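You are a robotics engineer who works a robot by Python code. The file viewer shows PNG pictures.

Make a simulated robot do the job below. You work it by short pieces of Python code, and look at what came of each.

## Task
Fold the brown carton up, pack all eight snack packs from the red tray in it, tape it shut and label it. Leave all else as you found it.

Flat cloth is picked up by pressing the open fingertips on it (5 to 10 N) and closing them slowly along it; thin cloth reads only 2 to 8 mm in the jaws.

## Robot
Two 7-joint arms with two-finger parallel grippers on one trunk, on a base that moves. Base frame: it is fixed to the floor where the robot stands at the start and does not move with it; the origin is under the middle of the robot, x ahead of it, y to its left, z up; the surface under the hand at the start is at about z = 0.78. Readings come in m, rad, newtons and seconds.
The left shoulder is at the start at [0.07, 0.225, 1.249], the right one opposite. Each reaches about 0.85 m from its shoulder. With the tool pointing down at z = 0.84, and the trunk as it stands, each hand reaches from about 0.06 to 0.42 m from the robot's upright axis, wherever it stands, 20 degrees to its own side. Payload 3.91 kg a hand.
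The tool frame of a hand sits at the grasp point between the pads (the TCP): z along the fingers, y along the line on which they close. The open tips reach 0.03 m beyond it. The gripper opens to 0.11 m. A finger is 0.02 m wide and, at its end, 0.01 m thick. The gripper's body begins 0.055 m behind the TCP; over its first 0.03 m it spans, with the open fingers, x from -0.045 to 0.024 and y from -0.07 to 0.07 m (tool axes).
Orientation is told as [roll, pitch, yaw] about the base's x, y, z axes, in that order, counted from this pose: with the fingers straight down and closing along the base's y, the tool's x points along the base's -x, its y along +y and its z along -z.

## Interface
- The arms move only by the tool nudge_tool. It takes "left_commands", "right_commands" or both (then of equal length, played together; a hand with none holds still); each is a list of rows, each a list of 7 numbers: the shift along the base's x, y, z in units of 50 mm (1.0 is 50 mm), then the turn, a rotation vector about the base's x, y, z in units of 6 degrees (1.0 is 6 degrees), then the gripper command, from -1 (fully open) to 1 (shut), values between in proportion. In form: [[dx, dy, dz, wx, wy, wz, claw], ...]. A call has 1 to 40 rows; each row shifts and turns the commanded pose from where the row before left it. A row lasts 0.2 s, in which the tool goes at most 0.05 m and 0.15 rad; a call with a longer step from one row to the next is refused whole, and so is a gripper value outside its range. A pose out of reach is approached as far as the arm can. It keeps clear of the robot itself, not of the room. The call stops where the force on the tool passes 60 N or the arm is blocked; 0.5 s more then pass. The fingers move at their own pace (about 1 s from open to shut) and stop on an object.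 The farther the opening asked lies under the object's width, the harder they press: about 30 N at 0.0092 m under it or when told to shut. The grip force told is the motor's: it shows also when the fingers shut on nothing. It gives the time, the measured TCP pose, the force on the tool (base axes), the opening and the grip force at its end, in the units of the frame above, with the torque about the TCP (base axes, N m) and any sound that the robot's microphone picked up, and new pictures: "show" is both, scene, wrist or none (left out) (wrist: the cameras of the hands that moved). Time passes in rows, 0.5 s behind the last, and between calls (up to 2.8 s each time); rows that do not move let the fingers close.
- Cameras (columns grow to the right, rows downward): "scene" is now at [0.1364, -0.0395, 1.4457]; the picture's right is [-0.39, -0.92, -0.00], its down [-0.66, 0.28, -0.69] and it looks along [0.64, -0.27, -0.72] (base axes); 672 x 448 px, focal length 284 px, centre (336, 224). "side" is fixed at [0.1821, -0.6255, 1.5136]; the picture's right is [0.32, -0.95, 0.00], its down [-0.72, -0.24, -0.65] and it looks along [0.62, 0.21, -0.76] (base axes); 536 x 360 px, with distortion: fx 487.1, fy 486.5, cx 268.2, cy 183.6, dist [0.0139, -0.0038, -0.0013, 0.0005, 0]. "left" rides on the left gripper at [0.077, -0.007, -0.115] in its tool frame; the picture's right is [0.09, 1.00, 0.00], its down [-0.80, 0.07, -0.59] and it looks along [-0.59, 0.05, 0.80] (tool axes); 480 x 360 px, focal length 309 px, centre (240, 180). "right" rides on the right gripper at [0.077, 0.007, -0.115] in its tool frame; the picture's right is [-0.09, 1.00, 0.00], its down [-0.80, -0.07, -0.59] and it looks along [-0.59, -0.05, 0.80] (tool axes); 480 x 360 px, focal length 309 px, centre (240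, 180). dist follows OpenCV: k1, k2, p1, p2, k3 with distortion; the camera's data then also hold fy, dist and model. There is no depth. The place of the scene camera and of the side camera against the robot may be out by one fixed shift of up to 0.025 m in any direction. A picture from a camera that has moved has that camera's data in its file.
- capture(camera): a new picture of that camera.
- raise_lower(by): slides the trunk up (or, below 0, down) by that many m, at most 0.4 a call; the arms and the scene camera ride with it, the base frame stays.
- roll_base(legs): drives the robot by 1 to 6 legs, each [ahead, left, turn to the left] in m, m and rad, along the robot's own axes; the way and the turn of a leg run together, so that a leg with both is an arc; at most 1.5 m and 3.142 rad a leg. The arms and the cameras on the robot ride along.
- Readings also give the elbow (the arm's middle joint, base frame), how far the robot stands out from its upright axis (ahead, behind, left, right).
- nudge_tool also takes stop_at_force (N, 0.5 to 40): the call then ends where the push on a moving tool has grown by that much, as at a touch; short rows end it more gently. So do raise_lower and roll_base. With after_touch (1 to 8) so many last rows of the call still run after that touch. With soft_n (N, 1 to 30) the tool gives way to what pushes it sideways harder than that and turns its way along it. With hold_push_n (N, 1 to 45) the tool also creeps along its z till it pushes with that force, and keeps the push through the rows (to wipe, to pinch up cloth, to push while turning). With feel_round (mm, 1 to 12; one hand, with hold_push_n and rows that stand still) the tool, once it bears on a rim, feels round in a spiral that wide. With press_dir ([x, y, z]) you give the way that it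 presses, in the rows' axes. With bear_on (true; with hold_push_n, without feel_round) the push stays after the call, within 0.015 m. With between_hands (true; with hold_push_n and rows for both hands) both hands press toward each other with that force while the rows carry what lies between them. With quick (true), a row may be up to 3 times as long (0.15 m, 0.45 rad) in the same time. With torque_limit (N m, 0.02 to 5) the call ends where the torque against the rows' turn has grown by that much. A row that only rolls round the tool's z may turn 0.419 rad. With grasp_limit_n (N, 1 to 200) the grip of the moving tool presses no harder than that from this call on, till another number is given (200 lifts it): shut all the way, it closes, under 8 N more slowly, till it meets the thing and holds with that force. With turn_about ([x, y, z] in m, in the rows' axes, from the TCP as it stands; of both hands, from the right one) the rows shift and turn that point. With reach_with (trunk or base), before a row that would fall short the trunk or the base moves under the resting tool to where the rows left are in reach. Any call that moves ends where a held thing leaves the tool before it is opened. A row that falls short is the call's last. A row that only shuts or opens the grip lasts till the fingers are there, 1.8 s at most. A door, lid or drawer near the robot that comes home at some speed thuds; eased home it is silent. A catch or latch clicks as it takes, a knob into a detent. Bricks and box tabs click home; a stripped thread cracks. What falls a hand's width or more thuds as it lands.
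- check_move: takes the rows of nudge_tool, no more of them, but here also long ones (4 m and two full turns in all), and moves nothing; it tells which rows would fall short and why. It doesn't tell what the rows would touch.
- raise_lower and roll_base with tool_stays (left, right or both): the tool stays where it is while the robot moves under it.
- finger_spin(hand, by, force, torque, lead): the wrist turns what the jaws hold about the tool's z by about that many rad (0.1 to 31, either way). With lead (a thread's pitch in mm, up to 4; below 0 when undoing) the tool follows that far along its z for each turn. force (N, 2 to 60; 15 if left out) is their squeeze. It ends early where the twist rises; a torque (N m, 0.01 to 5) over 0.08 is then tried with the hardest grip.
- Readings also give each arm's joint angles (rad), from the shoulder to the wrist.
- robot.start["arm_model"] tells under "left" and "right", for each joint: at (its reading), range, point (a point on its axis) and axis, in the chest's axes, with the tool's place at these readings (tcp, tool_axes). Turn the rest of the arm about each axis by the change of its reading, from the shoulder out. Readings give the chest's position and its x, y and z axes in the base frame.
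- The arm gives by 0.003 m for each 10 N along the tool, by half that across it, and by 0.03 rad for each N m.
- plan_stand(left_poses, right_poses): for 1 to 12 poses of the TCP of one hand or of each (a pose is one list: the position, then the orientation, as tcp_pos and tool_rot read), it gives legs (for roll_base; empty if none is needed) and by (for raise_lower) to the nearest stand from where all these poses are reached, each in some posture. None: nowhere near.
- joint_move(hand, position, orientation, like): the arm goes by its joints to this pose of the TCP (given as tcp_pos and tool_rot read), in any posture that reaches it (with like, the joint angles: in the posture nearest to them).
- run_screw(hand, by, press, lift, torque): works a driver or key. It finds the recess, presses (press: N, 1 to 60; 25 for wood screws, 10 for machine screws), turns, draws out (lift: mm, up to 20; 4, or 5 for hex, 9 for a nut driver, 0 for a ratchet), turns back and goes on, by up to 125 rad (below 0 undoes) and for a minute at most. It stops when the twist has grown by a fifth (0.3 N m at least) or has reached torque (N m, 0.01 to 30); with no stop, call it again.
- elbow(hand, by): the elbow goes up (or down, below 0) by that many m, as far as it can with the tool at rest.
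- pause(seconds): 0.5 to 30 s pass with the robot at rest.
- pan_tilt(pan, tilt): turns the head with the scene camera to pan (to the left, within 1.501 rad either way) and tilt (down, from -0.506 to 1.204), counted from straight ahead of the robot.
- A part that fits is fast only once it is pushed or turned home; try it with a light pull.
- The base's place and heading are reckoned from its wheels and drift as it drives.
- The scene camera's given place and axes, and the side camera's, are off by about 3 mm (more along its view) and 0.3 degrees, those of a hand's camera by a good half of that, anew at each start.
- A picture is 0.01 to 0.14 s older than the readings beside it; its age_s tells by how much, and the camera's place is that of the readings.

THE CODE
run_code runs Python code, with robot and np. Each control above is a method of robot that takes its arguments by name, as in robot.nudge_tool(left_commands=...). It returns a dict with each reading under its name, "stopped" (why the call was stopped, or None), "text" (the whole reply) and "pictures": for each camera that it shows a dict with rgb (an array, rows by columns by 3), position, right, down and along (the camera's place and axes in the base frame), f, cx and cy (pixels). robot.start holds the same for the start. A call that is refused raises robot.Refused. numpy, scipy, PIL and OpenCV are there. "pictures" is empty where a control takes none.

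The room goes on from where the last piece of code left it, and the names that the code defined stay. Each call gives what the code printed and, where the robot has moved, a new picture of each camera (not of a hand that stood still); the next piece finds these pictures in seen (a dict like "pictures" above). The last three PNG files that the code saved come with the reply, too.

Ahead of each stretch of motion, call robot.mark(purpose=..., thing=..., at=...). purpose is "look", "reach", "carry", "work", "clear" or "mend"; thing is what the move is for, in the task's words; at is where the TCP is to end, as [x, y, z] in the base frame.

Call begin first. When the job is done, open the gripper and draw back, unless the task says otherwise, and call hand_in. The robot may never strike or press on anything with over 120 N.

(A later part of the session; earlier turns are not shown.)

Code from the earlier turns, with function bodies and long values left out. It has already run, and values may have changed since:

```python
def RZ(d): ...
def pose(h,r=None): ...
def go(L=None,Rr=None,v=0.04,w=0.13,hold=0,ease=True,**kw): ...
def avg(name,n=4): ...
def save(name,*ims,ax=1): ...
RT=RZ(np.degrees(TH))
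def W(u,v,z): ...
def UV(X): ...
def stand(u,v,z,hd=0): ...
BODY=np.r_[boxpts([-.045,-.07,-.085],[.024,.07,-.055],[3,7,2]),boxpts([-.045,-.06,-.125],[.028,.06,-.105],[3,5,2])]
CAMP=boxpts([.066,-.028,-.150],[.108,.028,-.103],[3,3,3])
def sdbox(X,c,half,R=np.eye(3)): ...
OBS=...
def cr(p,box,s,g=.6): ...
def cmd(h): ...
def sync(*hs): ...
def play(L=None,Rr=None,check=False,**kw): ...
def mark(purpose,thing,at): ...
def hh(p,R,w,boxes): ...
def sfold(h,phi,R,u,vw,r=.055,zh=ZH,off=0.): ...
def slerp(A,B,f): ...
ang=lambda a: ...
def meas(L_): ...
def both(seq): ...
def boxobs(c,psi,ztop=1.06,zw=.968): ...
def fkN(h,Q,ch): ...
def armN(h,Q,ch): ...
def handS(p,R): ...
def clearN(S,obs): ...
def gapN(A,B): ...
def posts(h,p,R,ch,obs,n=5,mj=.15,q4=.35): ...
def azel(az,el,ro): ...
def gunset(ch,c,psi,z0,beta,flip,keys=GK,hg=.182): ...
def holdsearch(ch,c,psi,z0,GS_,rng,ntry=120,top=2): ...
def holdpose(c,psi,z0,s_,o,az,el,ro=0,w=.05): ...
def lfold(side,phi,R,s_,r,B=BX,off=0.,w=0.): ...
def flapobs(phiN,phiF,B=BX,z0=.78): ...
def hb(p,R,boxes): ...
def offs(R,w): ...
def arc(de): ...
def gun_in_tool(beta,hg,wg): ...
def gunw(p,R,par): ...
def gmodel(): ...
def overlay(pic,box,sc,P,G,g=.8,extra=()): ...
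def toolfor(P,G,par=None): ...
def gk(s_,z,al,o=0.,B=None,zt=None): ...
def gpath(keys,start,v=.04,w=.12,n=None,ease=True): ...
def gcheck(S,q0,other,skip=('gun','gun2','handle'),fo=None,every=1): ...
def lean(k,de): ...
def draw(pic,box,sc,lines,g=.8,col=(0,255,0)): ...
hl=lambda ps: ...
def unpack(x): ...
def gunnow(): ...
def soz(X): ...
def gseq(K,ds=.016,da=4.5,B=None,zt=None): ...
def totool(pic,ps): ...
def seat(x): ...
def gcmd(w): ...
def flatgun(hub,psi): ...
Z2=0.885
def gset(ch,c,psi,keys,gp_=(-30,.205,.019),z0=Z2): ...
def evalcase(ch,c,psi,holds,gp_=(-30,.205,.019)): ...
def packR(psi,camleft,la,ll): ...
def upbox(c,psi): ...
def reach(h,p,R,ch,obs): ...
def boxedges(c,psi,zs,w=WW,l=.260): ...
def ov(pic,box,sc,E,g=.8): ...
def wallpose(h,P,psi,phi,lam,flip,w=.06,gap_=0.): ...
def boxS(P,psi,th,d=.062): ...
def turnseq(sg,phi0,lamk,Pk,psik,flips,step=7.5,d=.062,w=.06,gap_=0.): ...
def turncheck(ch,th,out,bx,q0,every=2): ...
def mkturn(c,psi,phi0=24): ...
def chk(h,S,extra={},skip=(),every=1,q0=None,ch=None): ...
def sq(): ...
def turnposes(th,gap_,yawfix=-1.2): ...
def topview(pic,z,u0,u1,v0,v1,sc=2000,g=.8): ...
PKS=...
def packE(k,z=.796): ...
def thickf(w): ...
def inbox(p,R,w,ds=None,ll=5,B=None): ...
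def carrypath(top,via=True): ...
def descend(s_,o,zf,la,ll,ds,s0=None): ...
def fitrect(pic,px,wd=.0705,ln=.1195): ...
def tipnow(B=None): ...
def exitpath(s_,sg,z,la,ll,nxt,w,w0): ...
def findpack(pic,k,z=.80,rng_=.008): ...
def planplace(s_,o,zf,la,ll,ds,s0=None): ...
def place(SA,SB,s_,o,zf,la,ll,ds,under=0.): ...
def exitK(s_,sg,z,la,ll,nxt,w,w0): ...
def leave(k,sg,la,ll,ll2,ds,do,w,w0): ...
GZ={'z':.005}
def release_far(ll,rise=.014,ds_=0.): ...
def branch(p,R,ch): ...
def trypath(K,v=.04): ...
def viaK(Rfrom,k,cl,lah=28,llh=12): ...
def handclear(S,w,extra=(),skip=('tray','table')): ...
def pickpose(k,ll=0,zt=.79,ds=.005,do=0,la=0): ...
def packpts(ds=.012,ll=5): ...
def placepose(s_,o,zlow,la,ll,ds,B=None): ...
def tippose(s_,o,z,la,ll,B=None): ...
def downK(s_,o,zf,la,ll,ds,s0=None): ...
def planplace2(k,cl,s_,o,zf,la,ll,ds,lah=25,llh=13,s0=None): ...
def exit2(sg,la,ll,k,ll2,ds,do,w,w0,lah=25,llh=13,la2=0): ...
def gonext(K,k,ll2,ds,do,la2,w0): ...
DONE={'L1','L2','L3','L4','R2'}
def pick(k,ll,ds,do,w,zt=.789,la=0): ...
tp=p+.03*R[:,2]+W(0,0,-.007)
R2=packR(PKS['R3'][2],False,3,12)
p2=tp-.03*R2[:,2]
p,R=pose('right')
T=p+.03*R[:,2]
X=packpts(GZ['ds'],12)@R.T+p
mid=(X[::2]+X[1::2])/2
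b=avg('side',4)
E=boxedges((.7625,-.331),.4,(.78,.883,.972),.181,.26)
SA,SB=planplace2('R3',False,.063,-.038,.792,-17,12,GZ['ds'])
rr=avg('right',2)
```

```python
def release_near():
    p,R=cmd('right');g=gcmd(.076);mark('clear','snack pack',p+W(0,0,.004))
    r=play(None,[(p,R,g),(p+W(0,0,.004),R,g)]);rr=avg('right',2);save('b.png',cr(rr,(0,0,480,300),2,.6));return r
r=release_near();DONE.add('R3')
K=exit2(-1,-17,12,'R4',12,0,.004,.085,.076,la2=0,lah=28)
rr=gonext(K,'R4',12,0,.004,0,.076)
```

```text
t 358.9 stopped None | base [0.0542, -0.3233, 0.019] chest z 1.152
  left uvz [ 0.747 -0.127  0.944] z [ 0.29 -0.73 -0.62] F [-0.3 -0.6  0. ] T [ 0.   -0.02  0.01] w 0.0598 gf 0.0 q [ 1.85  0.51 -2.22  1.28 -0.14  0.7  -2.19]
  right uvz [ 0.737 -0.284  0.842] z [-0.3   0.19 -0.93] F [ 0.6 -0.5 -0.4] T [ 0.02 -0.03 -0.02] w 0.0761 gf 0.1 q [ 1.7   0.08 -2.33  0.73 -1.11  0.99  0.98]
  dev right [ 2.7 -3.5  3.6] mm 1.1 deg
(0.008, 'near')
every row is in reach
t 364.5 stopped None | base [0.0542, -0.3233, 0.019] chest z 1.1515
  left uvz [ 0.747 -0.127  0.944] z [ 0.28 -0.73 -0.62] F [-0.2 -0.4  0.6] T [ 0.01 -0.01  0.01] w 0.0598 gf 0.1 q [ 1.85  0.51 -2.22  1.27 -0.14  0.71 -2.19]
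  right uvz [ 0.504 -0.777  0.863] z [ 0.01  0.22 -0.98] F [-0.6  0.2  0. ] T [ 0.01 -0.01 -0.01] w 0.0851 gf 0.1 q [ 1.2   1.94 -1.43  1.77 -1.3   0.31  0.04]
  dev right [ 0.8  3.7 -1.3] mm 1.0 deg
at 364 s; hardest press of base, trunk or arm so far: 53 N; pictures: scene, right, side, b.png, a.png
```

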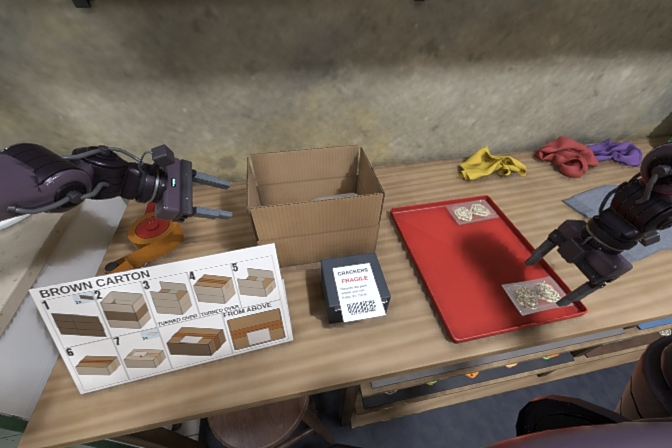

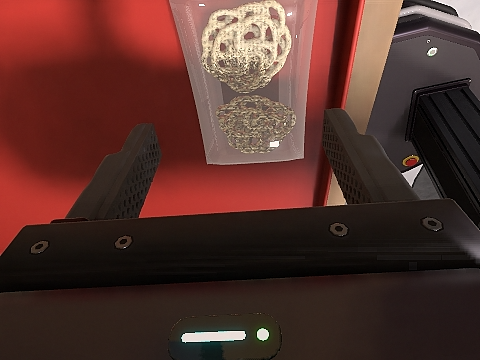

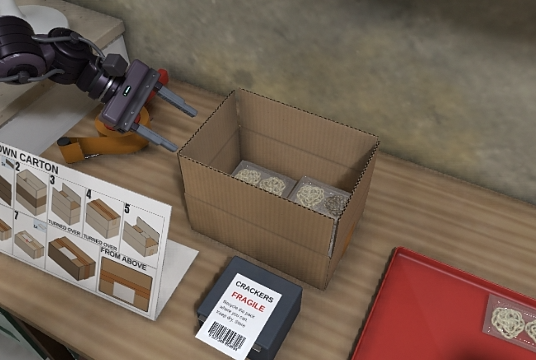

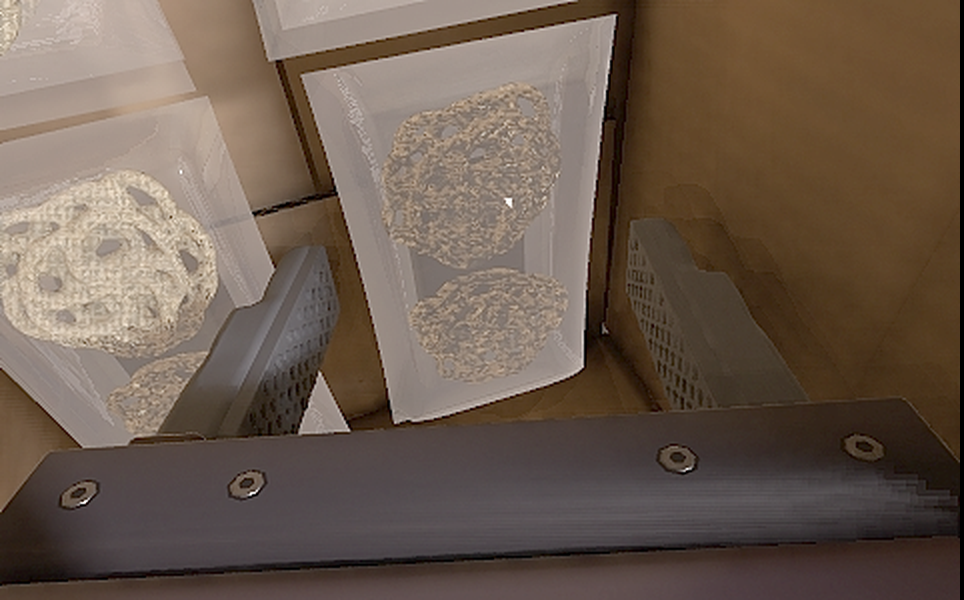

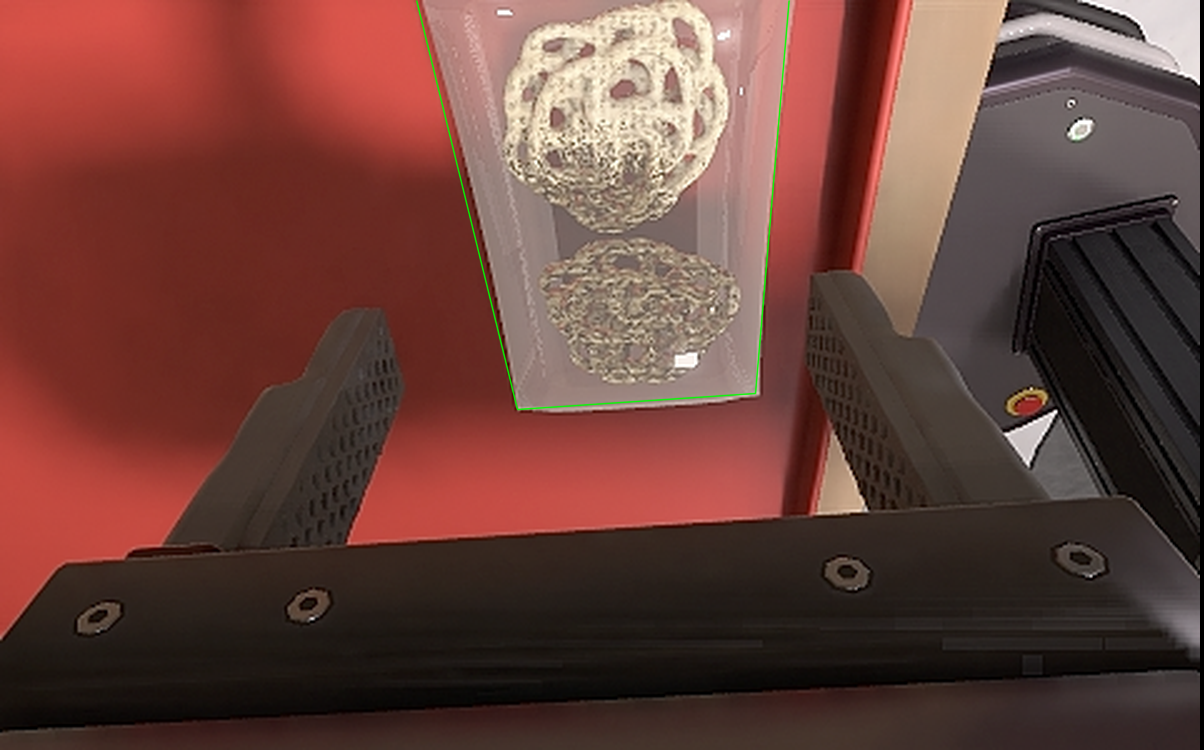

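```python
print(UV(cmd('right')[0]-pose('right')[0]))
ok=pick('R4',12,0,.0045,.085,.791,0);print(ok)
rr=avg('right',2);p,R=pose('right');X=packpts(GZ['ds'],12)@R.T+p;mid=(X[::2]+X[1::2])/2
save('a.png',ov(rr,(0,0,480,300),2.5,[mid[[0,1,3,2,0]]],.6))
if ok: SA,SB=planplace2('R4',False,.063,.039,.814,17,12,GZ['ds']-.001,lah=28)
```

```text
[-0.001 -0.004  0.001]
t 367.5 stopped None | base [0.0542, -0.3233, 0.019] chest z 1.1552
  left uvz [ 0.747 -0.127  0.944] z [ 0.28 -0.73 -0.62] F [-0.1 -0.1 -0.5] T [-0.01 -0.    0.03] w 0.0598 gf 0.1 q [ 1.84  0.5  -2.22  1.27 -0.14  0.71 -2.19]
  right uvz [ 0.502 -0.781  0.82 ] z [ 0.01  0.21 -0.98] F [ 0.4  0.1 -0.8] T [-0.01 -0.02  0.04] w 0.0851 gf 0.0 q [ 1.12  1.89 -1.52  1.74 -1.13  0.3   0.05]
  dev right [-1.3  2.3 -0.2] mm 0.9 deg
t 369.0 stopped None | base [0.0541, -0.3234, 0.019] chest z 1.1552
  left uvz [ 0.747 -0.127  0.944] z [ 0.28 -0.73 -0.62] F [-0.2 -0.  -0. ] T [-0.01 -0.03 -0.05] w 0.0598 gf 0.0 q [ 1.84  0.5  -2.22  1.27 -0.14  0.71 -2.19]
  right uvz [ 0.503 -0.781  0.82 ] z [ 0.01  0.21 -0.98] F [-0.2 -0.1 -0. ] T [0.05 0.02 0.  ] w 0.069 gf 6.6 q [ 1.11  1.89 -1.52  1.73 -1.13  0.3   0.05]
  dev right [-0.8  2.  -0.7] mm 0.9 deg
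{'z': np.float64(0.00629400540730074), 'ds': np.float64(5.325822995738694e-05)}
True
carry clearance (0.031, 'leftw') 18 9
[ 0.772 -0.287  1.029] None
[ 0.775 -0.285  1.008] [0.1   0.062 0.014 0.12 ]
[ 0.778 -0.283  0.987] [0.021 0.052 0.012 0.122]
[ 0.78  -0.281  0.966] [0.018 0.045 0.01  0.124]
[ 0.781 -0.279  0.945] [0.017 0.023 0.007 0.127]
[ 0.783 -0.277  0.924] [0.015 0.021 0.005 0.129]
[ 0.785 -0.275  0.903] [0.013 0.014 0.004 0.055]
[ 0.79  -0.275  0.883] [0.008 0.019 0.004 0.051]
[ 0.793 -0.275  0.872] [0.005 0.022 0.004 0.051]
every row is in reach
at 369 s; hardest press of base, trunk or arm so far: 53 N; pictures: scene, right, side, a.png
```

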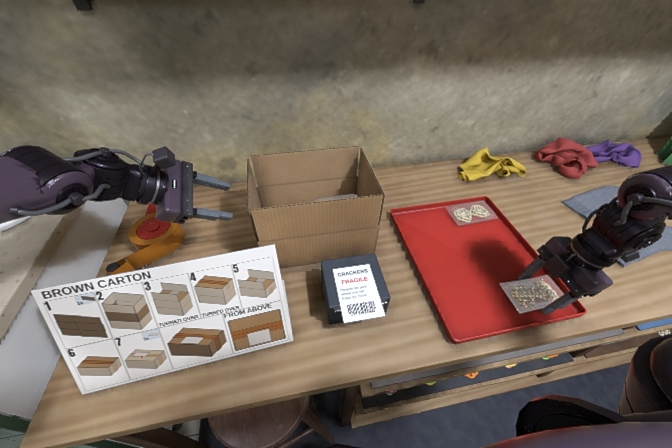

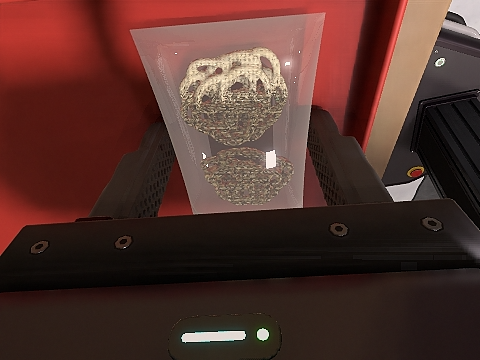

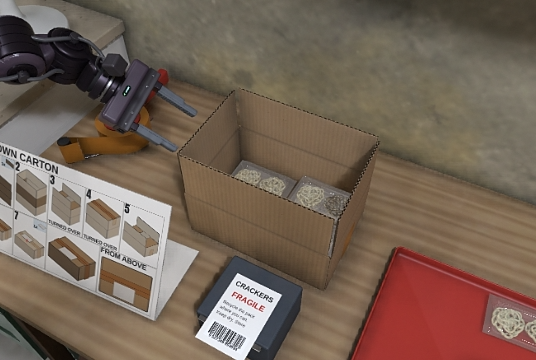

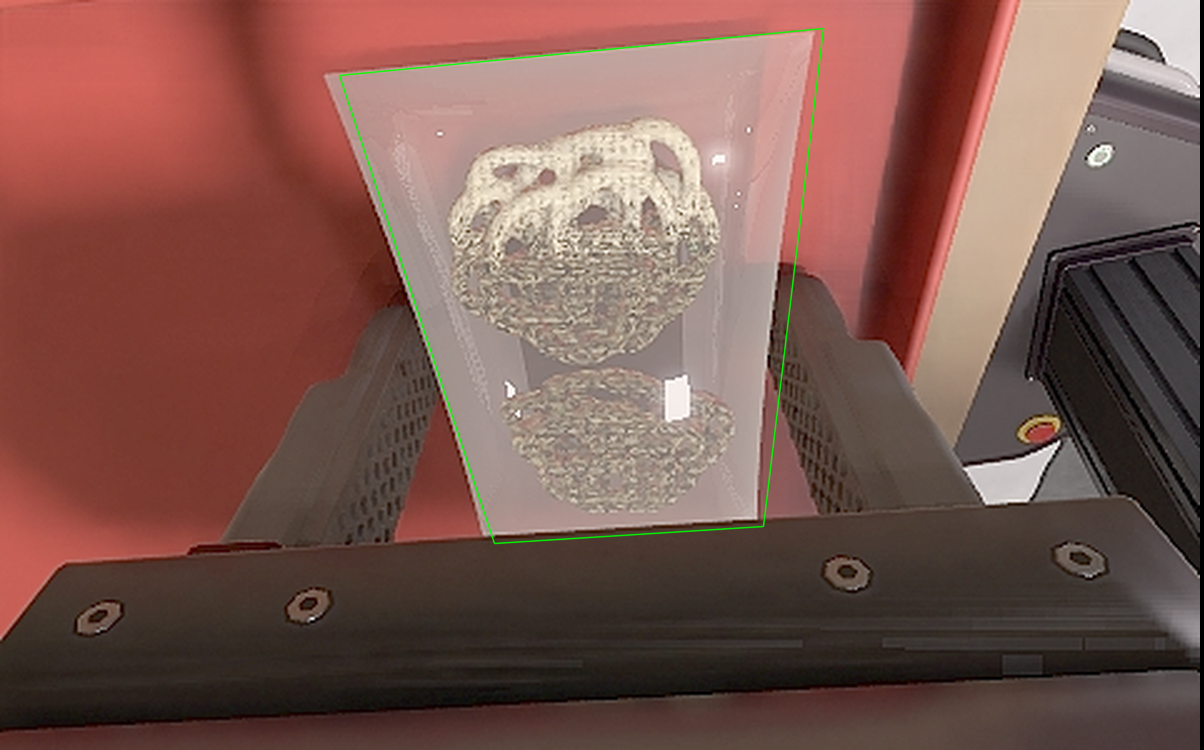

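```python
sync('right')
SA,SB=planplace2('R4',False,.0625,.039,.814,17,12,0.,lah=28)
r=place(SA,SB,.0625,.039,.814,17,12,0.,under=.011)
rr=avg('right',2);save('a.png',cr(rr,(0,0,480,300),2.5,.6))
```

```text
carry clearance (0.031, 'leftw') 18 9
[ 0.772 -0.286  1.029] None
[ 0.775 -0.284  1.008] [0.1   0.062 0.014 0.12 ]
[ 0.778 -0.282  0.987] [0.021 0.052 0.012 0.122]
[ 0.78  -0.28   0.966] [0.018 0.045 0.01  0.124]
[ 0.781 -0.278  0.945] [0.017 0.023 0.008 0.126]
[ 0.783 -0.276  0.924] [0.015 0.021 0.006 0.128]
[ 0.785 -0.275  0.903] [0.013 0.014 0.005 0.056]
[ 0.79  -0.275  0.883] [0.008 0.019 0.004 0.051]
[ 0.793 -0.275  0.872] [0.005 0.022 0.004 0.051]
every row is in reach
t 375.9 stopped None | base [0.0543, -0.3232, 0.019] chest z 1.1506
  left uvz [ 0.747 -0.127  0.944] z [ 0.28 -0.73 -0.62] F [ 0.4  0.6 -0.1] T [0.02 0.02 0.  ] w 0.0598 gf 0.0 q [ 1.86  0.51 -2.23  1.28 -0.13  0.71 -2.18]
  right uvz [ 0.791 -0.273  0.871] z [ 0.28  0.21 -0.93] F [-0.7  0.1  0.5] T [ 0.01  0.03 -0.01] w 0.069 gf 6.6 q [ 1.74  0.41 -1.96  1.24 -0.96  0.09  1.06]
  dev right [-1.3  1.6 -1.8] mm 0.3 deg
t 377.9 stopped stopped in row 7 (right hand): the force on the tool changed by as much as was asked; the commanded pose now lies on the row's line, as far along as the tool got | base [0.0541, -0.3234, 0.019] chest z 1.1505
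  left uvz [ 0.747 -0.13   0.946] z [ 0.28 -0.73 -0.62] F [-0.2 -0.  -0.6] T [ 0.03  0.01 -0.01] w 0.0598 gf 0.1 q [ 1.86  0.51 -2.23  1.29 -0.13  0.71 -2.18]
  right uvz [ 0.794 -0.273  0.852] z [ 0.28  0.21 -0.94] F [-0.6  0.9 -0.4] T [ 0.02  0.   -0.01] w 0.0689 gf 6.4 q [ 1.7   0.39 -1.96  1.2  -0.94  0.08  1.05]
  dev right [-0.5  2.   4.2] mm 0.3 deg
lowest 0.807
at 378 s; hardest press of base, trunk or arm so far: 53 N; pictures: scene, right, side, a.png
```

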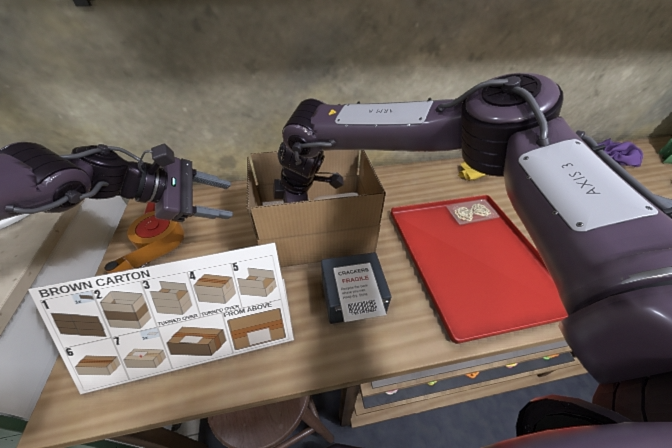

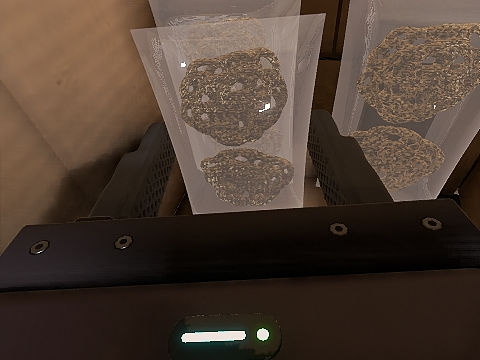

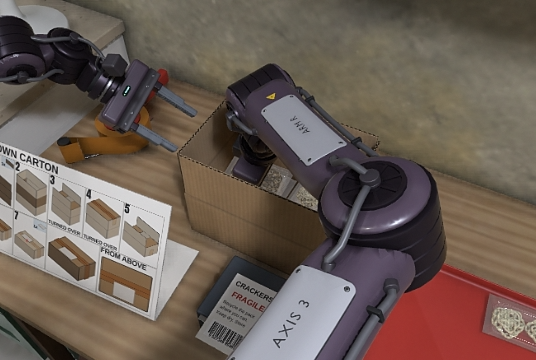

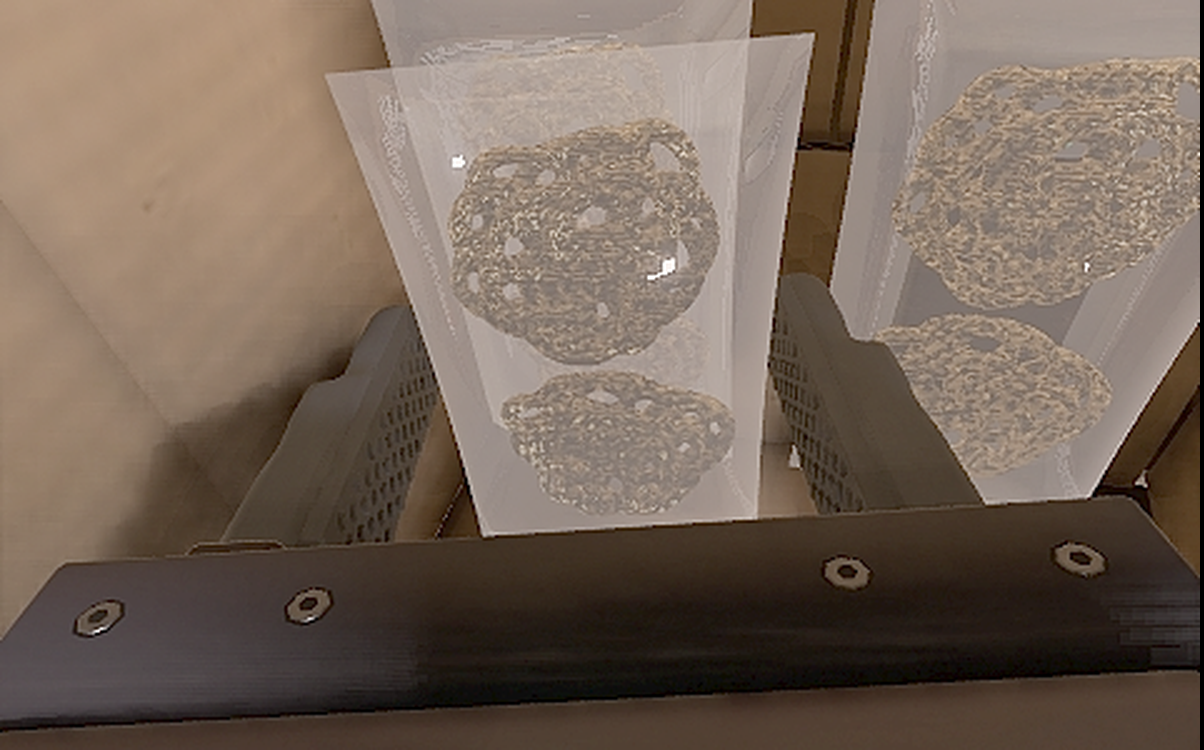

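```python
r=release_far(12,.014);DONE.add('R4')
K=exit2(1,18,12,'R1',10,.012,-.006,.085,.063,la2=0,lah=22)
rr=gonext(K,'R1',10,.012,-.006,0,.068)
```

```text
t 379.8 stopped None | base [0.0542, -0.3233, 0.019] chest z 1.1506
  left uvz [ 0.746 -0.129  0.946] z [ 0.28 -0.73 -0.62] F [-0.8  0.5  0.8] T [ 0.01 -0.01  0.02] w 0.0598 gf 0.0 q [ 1.86  0.51 -2.23  1.29 -0.13  0.71 -2.18]
  right uvz [ 0.798 -0.274  0.865] z [ 0.34  0.21 -0.92] F [ 1.  -0.1  0.2] T [-0.02 -0.01 -0.01] w 0.065 gf 0.0 q [ 1.72  0.41 -1.96  1.25 -0.93  0.02  1.05]
  dev right [-0.7 -1.5  0.4] mm 0.3 deg
(0.009, 'far')
every row is in reach
t 384.3 stopped None | base [0.0543, -0.3231, 0.019] chest z 1.1496
  left uvz [ 0.747 -0.13   0.945] z [ 0.28 -0.73 -0.62] F [-0.4 -0.1 -0.1] T [0.01 0.01 0.  ] w 0.0598 gf 0.1 q [ 1.87  0.52 -2.23  1.3  -0.13  0.7  -2.18]
  right uvz [ 0.755 -0.761  0.865] z [-0.02  0.18 -0.98] F [0.1 0.2 0.4] T [ 0.02  0.01 -0.03] w 0.0848 gf 0.0 q [ 1.78  0.87 -2.42  0.61 -1.26  0.82 -0.1 ]
  dev right [ 1.7 -1.3  0.5] mm 0.3 deg
at 384 s; hardest press of base, trunk or arm so far: 53 N; pictures: scene, right, side, b.png, a.png
```

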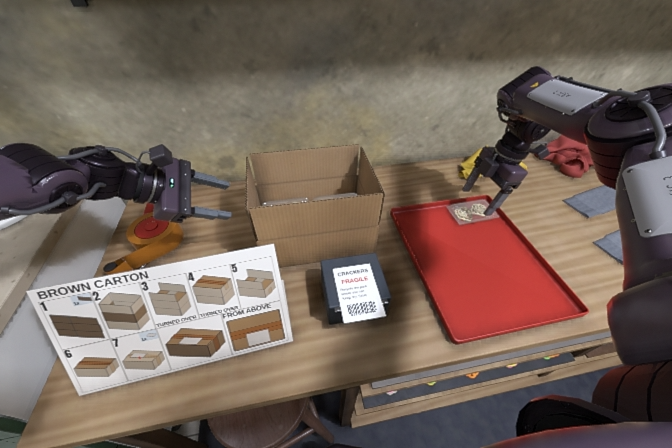

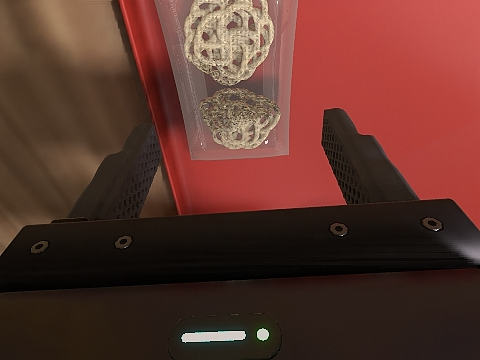

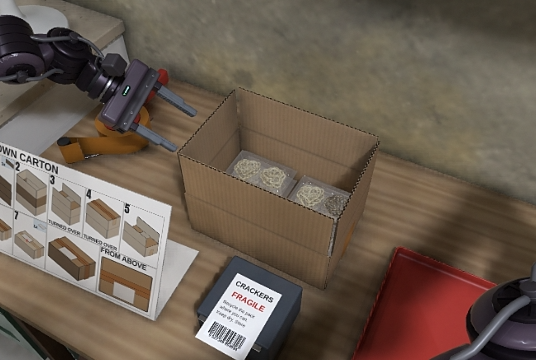

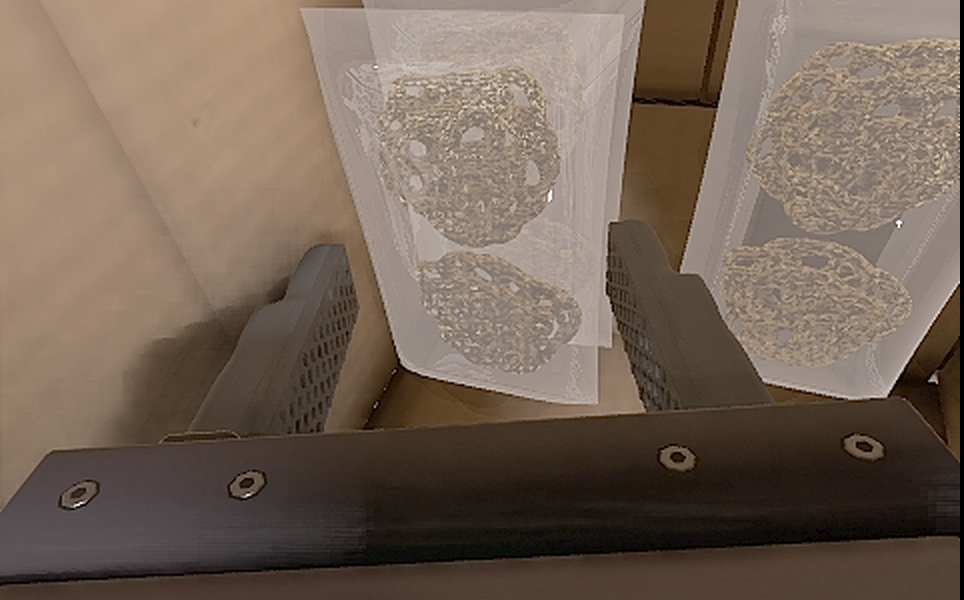

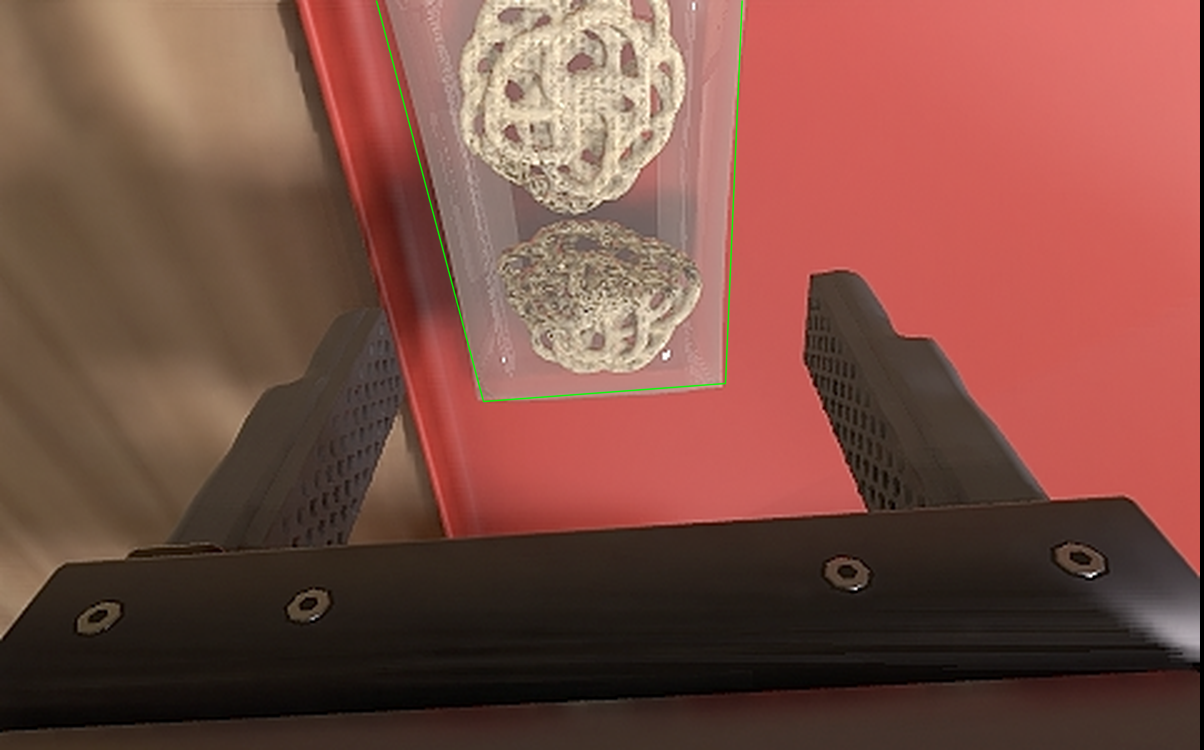

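```python
print(trypath([(*pickpose('R1',10,.792,.012,-.0075),.085)],.02))
ok=pick('R1',10,.012,-.0075,.085,.792,0);print(ok)
rr=avg('right',2);p,R=pose('right');X=packpts(GZ['ds'],10)@R.T+p;mid=(X[::2]+X[1::2])/2
save('a.png',ov(rr,(0,0,480,300),2.5,[mid[[0,1,3,2,0]]],.6))
BP={'c':(.7645,-.3315),'psi':.4}
if ok: SA,SB=planplace2('R1',False,.063,-.038,.818,-17,10,GZ['ds'],lah=18,llh=10)
```

```text
(4, 'every row is in reach')
t 387.2 stopped None | base [0.0543, -0.3233, 0.019] chest z 1.1496
  left uvz [ 0.747 -0.13   0.944] z [ 0.28 -0.73 -0.62] F [ 0.1  0.  -0.2] T [ 0.01 -0.03 -0.03] w 0.0598 gf 0.0 q [ 1.86  0.52 -2.23  1.3  -0.13  0.7  -2.18]
  right uvz [ 0.75  -0.759  0.823] z [-0.02  0.17 -0.98] F [-0.1 -0.3  0.5] T [-0.03  0.02  0.  ] w 0.0848 gf 0.0 q [ 1.67  0.88 -2.34  0.62 -1.17  0.78 -0.05]
  dev right [-0.3  0.2  1.2] mm 0.2 deg
t 388.9 stopped None | base [0.0542, -0.3234, 0.019] chest z 1.1496
  left uvz [ 0.747 -0.13   0.944] z [ 0.28 -0.73 -0.62] F [-0.   0.1  0. ] T [0.   0.   0.01] w 0.0598 gf 0.0 q [ 1.86  0.52 -2.23  1.3  -0.13  0.71 -2.18]
  right uvz [ 0.75  -0.759  0.823] z [-0.03  0.17 -0.98] F [-0.1  0.2  0. ] T [-0.01  0.01 -0.01] w 0.0695 gf 6.7 q [ 1.66  0.87 -2.35  0.6  -1.18  0.8  -0.06]
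  dev right [-0.3  0.5  1. ] mm 0.7 deg
{'z': np.float64(0.008965228790755897), 'ds': np.float64(0.012594946128439588)}
True
carry clearance (0.031, 'leftw') 16 8
[ 0.757 -0.273  1.024] None
[ 0.757 -0.271  1.002] [0.052 0.031 0.014 0.12 ]
[ 0.756 -0.269  0.979] [0.044 0.025 0.012 0.122]
[ 0.753 -0.266  0.957] [0.042 0.023 0.009 0.125]
[ 0.749 -0.263  0.934] [0.022 0.019 0.006 0.128]
[ 0.744 -0.262  0.912] [0.019 0.014 0.004 0.13 ]
[ 0.739 -0.261  0.89 ] [0.019 0.009 0.004 0.073]
[ 0.737 -0.261  0.879] [0.021 0.007 0.004 0.069]
every row is in reach
at 389 s; hardest press of base, trunk or arm so far: 53 N; pictures: scene, right, side, a.png
```

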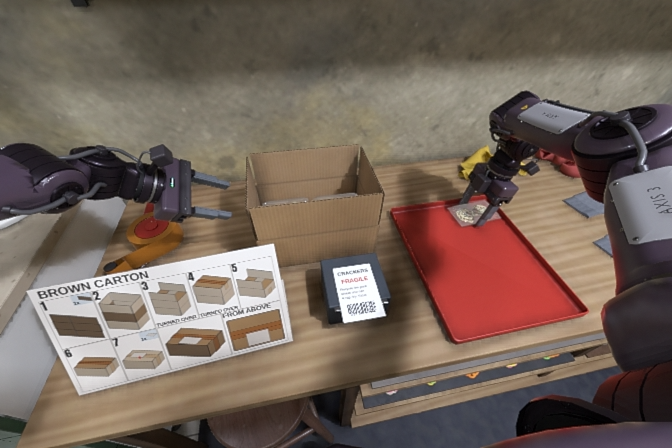

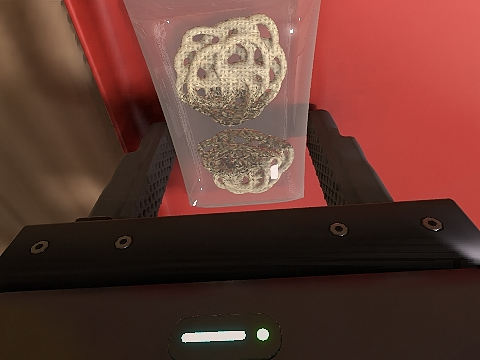

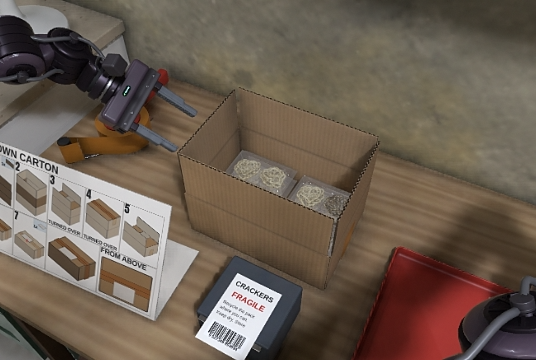

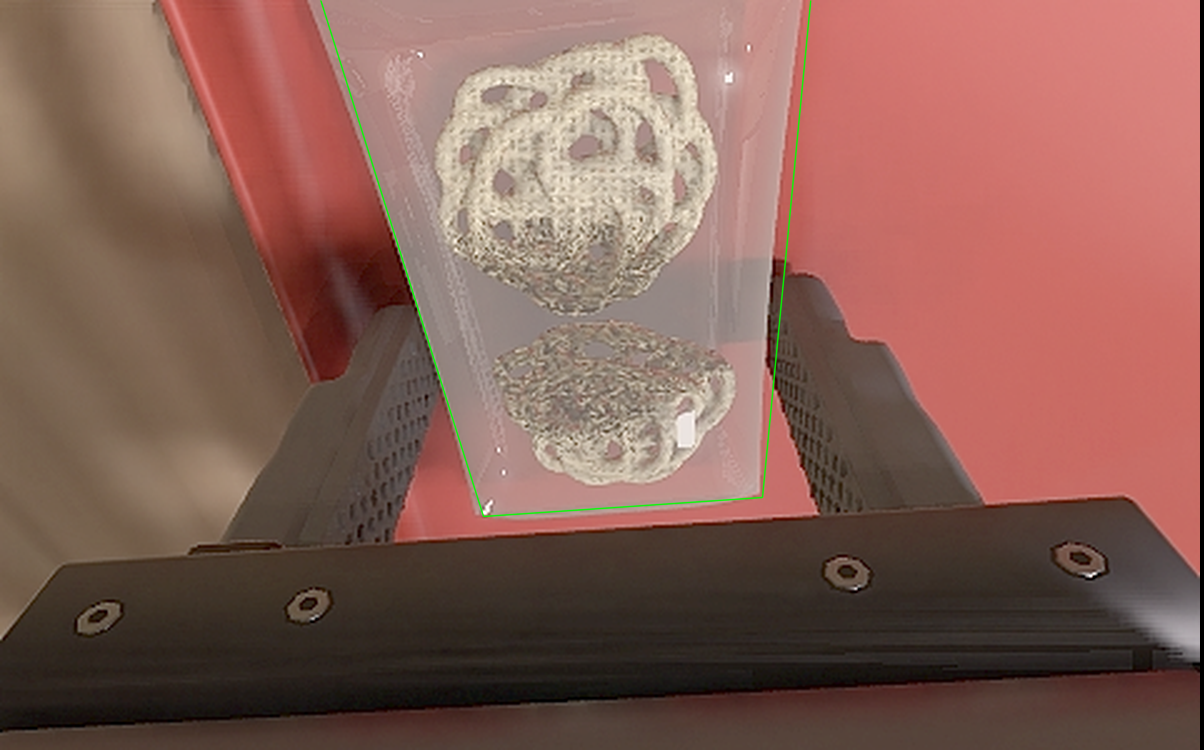

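```python
r=place(SA,SB,.063,-.038,.818,-17,10,GZ['ds'],under=.005)
rr=avg('right',2);save('a.png',cr(rr,(0,0,480,300),2.5,.6))
```

```text
t 394.0 stopped None | base [0.0544, -0.3232, 0.019] chest z 1.1505
  left uvz [ 0.747 -0.13   0.944] z [ 0.28 -0.73 -0.62] F [-0.   0.7  0.4] T [-0.03  0.03  0.  ] w 0.0598 gf 0.1 q [ 1.86  0.51 -2.23  1.29 -0.13  0.7  -2.18]
  right uvz [ 0.736 -0.261  0.88 ] z [-0.29  0.17 -0.94] F [ 0.3  0.4 -0.8] T [-0.01 -0.03  0.01] w 0.0695 gf 7.1 q [ 1.78  0.   -2.39  0.73 -1.13  1.08  1.02]
  dev right [-0.3  0.7  0.9] mm 0.5 deg
t 395.9 stopped None | base [0.0541, -0.3234, 0.019] chest z 1.1506
  left uvz [ 0.747 -0.13   0.944] z [ 0.28 -0.73 -0.62] F [-1.6  0.6  0. ] T [ 0.03 -0.   -0.01] w 0.0598 gf 0.1 q [ 1.86  0.51 -2.23  1.29 -0.13  0.71 -2.18]
  right uvz [ 0.735 -0.262  0.86 ] z [-0.3   0.16 -0.94] F [-0.  -0.4 -0.2] T [ 0.01 -0.01 -0.03] w 0.0695 gf 6.4 q [ 1.75  0.   -2.4   0.71 -1.1   1.06  1.02]
  dev right [ 0.5 -1.1  0.2] mm 0.8 deg
lowest 0.8127
at 396 s; hardest press of base, trunk or arm so far: 53 N; pictures: scene, right, side, a.png
```

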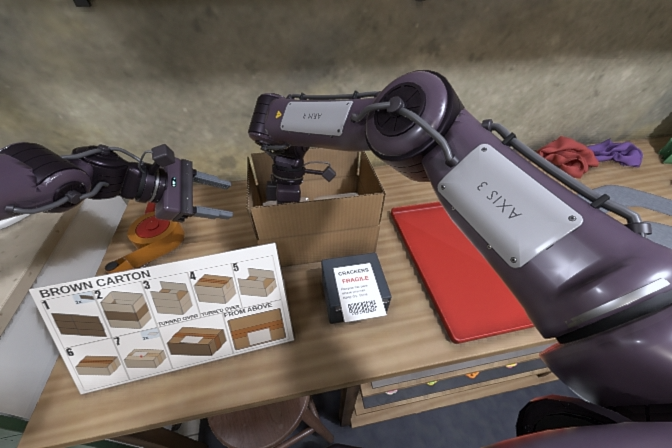

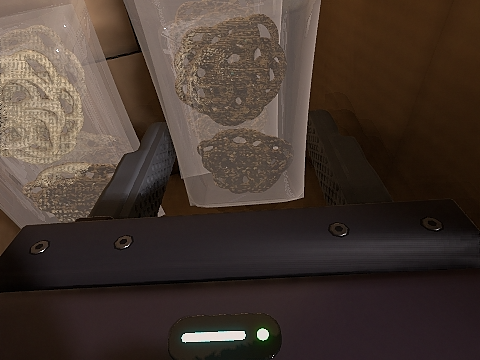

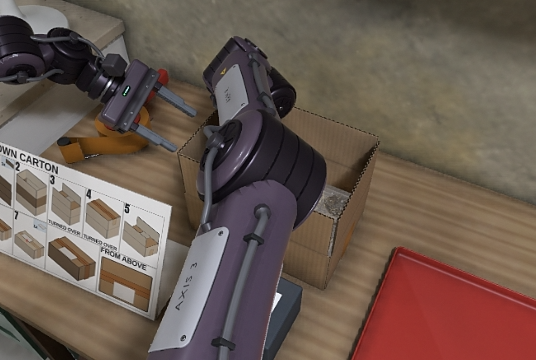

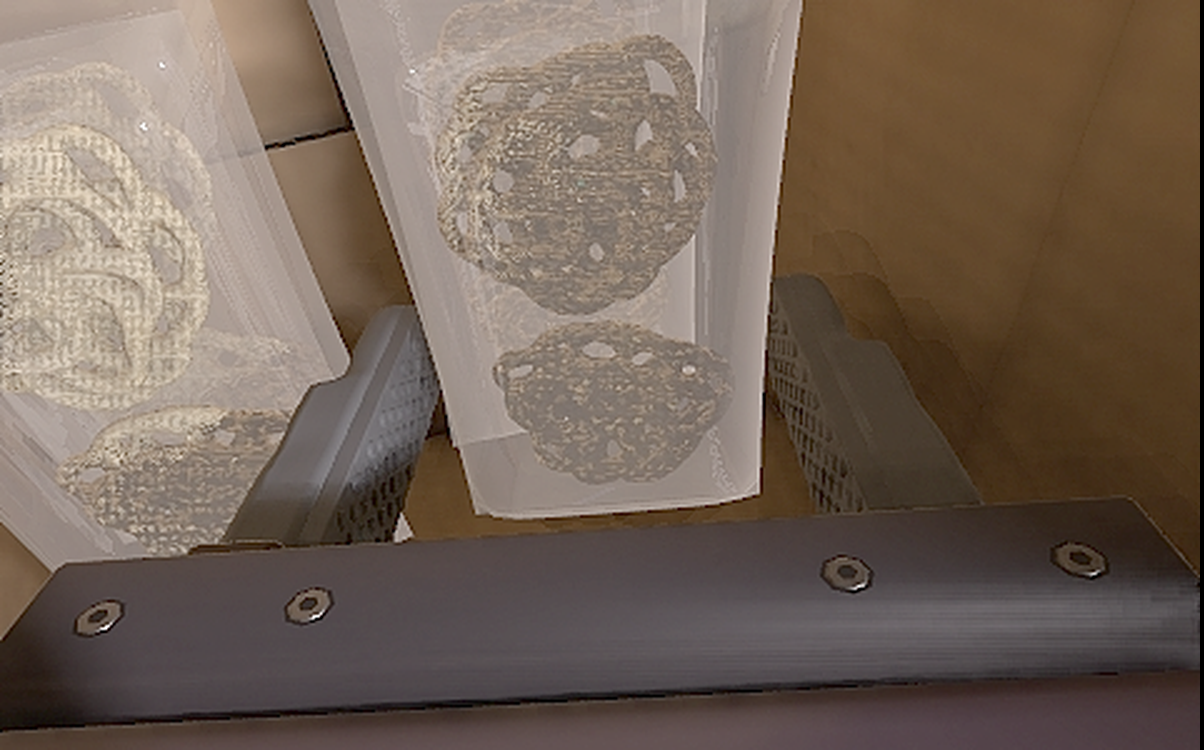

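```python
r=release_near()
for c,psi in(((.7625,-.331),.4),((.775,-.32),0),((.785,-.31),0)):
  box=([c[0],c[1],(Z2+.78)/2],[.091,.129,(Z2-.78)/2],RZ(psi));H_=[]
  for az in(25,32):
    for el in(27,30,34,38):
      for s_ in(.02,.05,.08):
        p,R=holdpose(c,psi,Z2,s_,0,az,el,0,.06);cl=hb(p,R,{**{k:OBS[k] for k in('card','disp','label')}})
        X=np.r_[BODY,CAMP]@R.T+p;cb=float(sdbox(X@RT,*box).min())
        if min(cl[0],cb)>.008: H_.append((az,el,0,s_,(cl,round(cb,3))))
  for st in[(-.254,1.15,-16),(-.254,1.19,-16),(-.29,1.15,-16),(-.29,1.15,-10)]:
    ch=stand(.11,*st);o=[evalcase(ch,c,psi,[h for h in H_ if h[1]==el]) for el in(27,30,34)]
    print(c,st,[None if not x or not x[0] else x[0][0][:6] for x in o])
```

```text
t 397.1 stopped None | base [0.0542, -0.3233, 0.019] chest z 1.1506
  left uvz [ 0.747 -0.13   0.944] z [ 0.28 -0.73 -0.62] F [-0.4 -0.4  0. ] T [0.01 0.01 0.01] w 0.0598 gf 0.1 q [ 1.86  0.51 -2.23  1.29 -0.13  0.7  -2.18]
  right uvz [ 0.735 -0.263  0.864] z [-0.3   0.16 -0.94] F [-0.3  0.1  0.9] T [-0.02 -0.01 -0.01] w 0.0761 gf 0.1 q [ 1.76  0.   -2.4   0.72 -1.11  1.07  1.02]
  dev right [ 0.  -2.   0.3] mm 0.8 deg
(0.7625, -0.331) (-0.254, 1.15, -16) [None, (0.045, 32, 30, 0, 0.08, ((0.012, 'disp'), 0.024)), (0.032, 25, 34, 0, 0.05, ((0.023, 'disp'), 0.036))]
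(0.7625, -0.331) (-0.254, 1.19, -16) [None, (0.043, 32, 30, 0, 0.08, ((0.012, 'disp'), 0.024)), (0.033, 32, 34, 0, 0.08, ((0.017, 'card'), 0.026))]
(0.7625, -0.331) (-0.29, 1.15, -16) [None, (0.045, 32, 30, 0, 0.08, ((0.012, 'disp'), 0.024)), (0.032, 25, 34, 0, 0.05, ((0.023, 'disp'), 0.036))]
(0.7625, -0.331) (-0.29, 1.15, -10) [None, None, None]
(0.775, -0.32) (-0.254, 1.15, -16) [(0.06, 25, 27, 0, 0.08, ((0.01, 'disp'), 0.026)), (0.057, 25, 30, 0, 0.08, ((0.015, 'disp'), 0.03)), (0.045, 25, 34, 0, 0.08, ((0.021, 'card'), 0.036))]
(0.775, -0.32) (-0.254, 1.19, -16) [(0.06, 25, 27, 0, 0.08, ((0.01, 'disp'), 0.026)), (0.057, 25, 30, 0, 0.08, ((0.015, 'disp'), 0.03)), (0.045, 25, 34, 0, 0.08, ((0.021, 'card'), 0.036))]
(0.775, -0.32) (-0.29, 1.15, -16) [(0.06, 25, 27, 0, 0.08, ((0.01, 'disp'), 0.026)), (0.057, 25, 30, 0, 0.08, ((0.015, 'disp'), 0.03)), (0.04, 25, 34, 0, 0.08, ((0.021, 'card'), 0.036))]
(0.775, -0.32) (-0.29, 1.15, -10) [(0.057, 25, 27, 0, 0.08, ((0.01, 'disp'), 0.026)), (0.05, 25, 30, 0, 0.08, ((0.015, 'disp'), 0.03)), (0.042, 25, 34, 0, 0.08, ((0.021, 'card'), 0.036))]
(0.785, -0.31) (-0.254, 1.15, -16) [(0.06, 25, 27, 0, 0.08, ((0.013, 'disp'), 0.026)), (0.057, 25, 30, 0, 0.08, ((0.021, 'disp'), 0.03)), (0.045, 25, 34, 0, 0.08, ((0.03, 'disp'), 0.036))]
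(0.785, -0.31) (-0.254, 1.19, -16) [(0.06, 25, 27, 0, 0.08, ((0.013, 'disp'), 0.026)), (0.057, 25, 30, 0, 0.08, ((0.021, 'disp'), 0.03)), (0.045, 25, 34, 0, 0.08, ((0.03, 'disp'), 0.036))]
(0.785, -0.31) (-0.29, 1.15, -16) [(0.06, 25, 27, 0, 0.08, ((0.013, 'disp'), 0.026)), (0.057, 25, 30, 0, 0.08, ((0.021, 'disp'), 0.03)), (0.035, 25, 34, 0, 0.08, ((0.03, 'disp'), 0.036))]
(0.785, -0.31) (-0.29, 1.15, -10) [(0.06, 25, 27, 0, 0.08, ((0.013, 'disp'), 0.026)), (0.057, 25, 30, 0, 0.08, ((0.021, 'disp'), 0.03)), (0.045, 25, 34, 0, 0.08, ((0.03, 'disp'), 0.036))]
at 397 s; hardest press of base, trunk or arm so far: 53 N; pictures: scene, right, side, b.png
```

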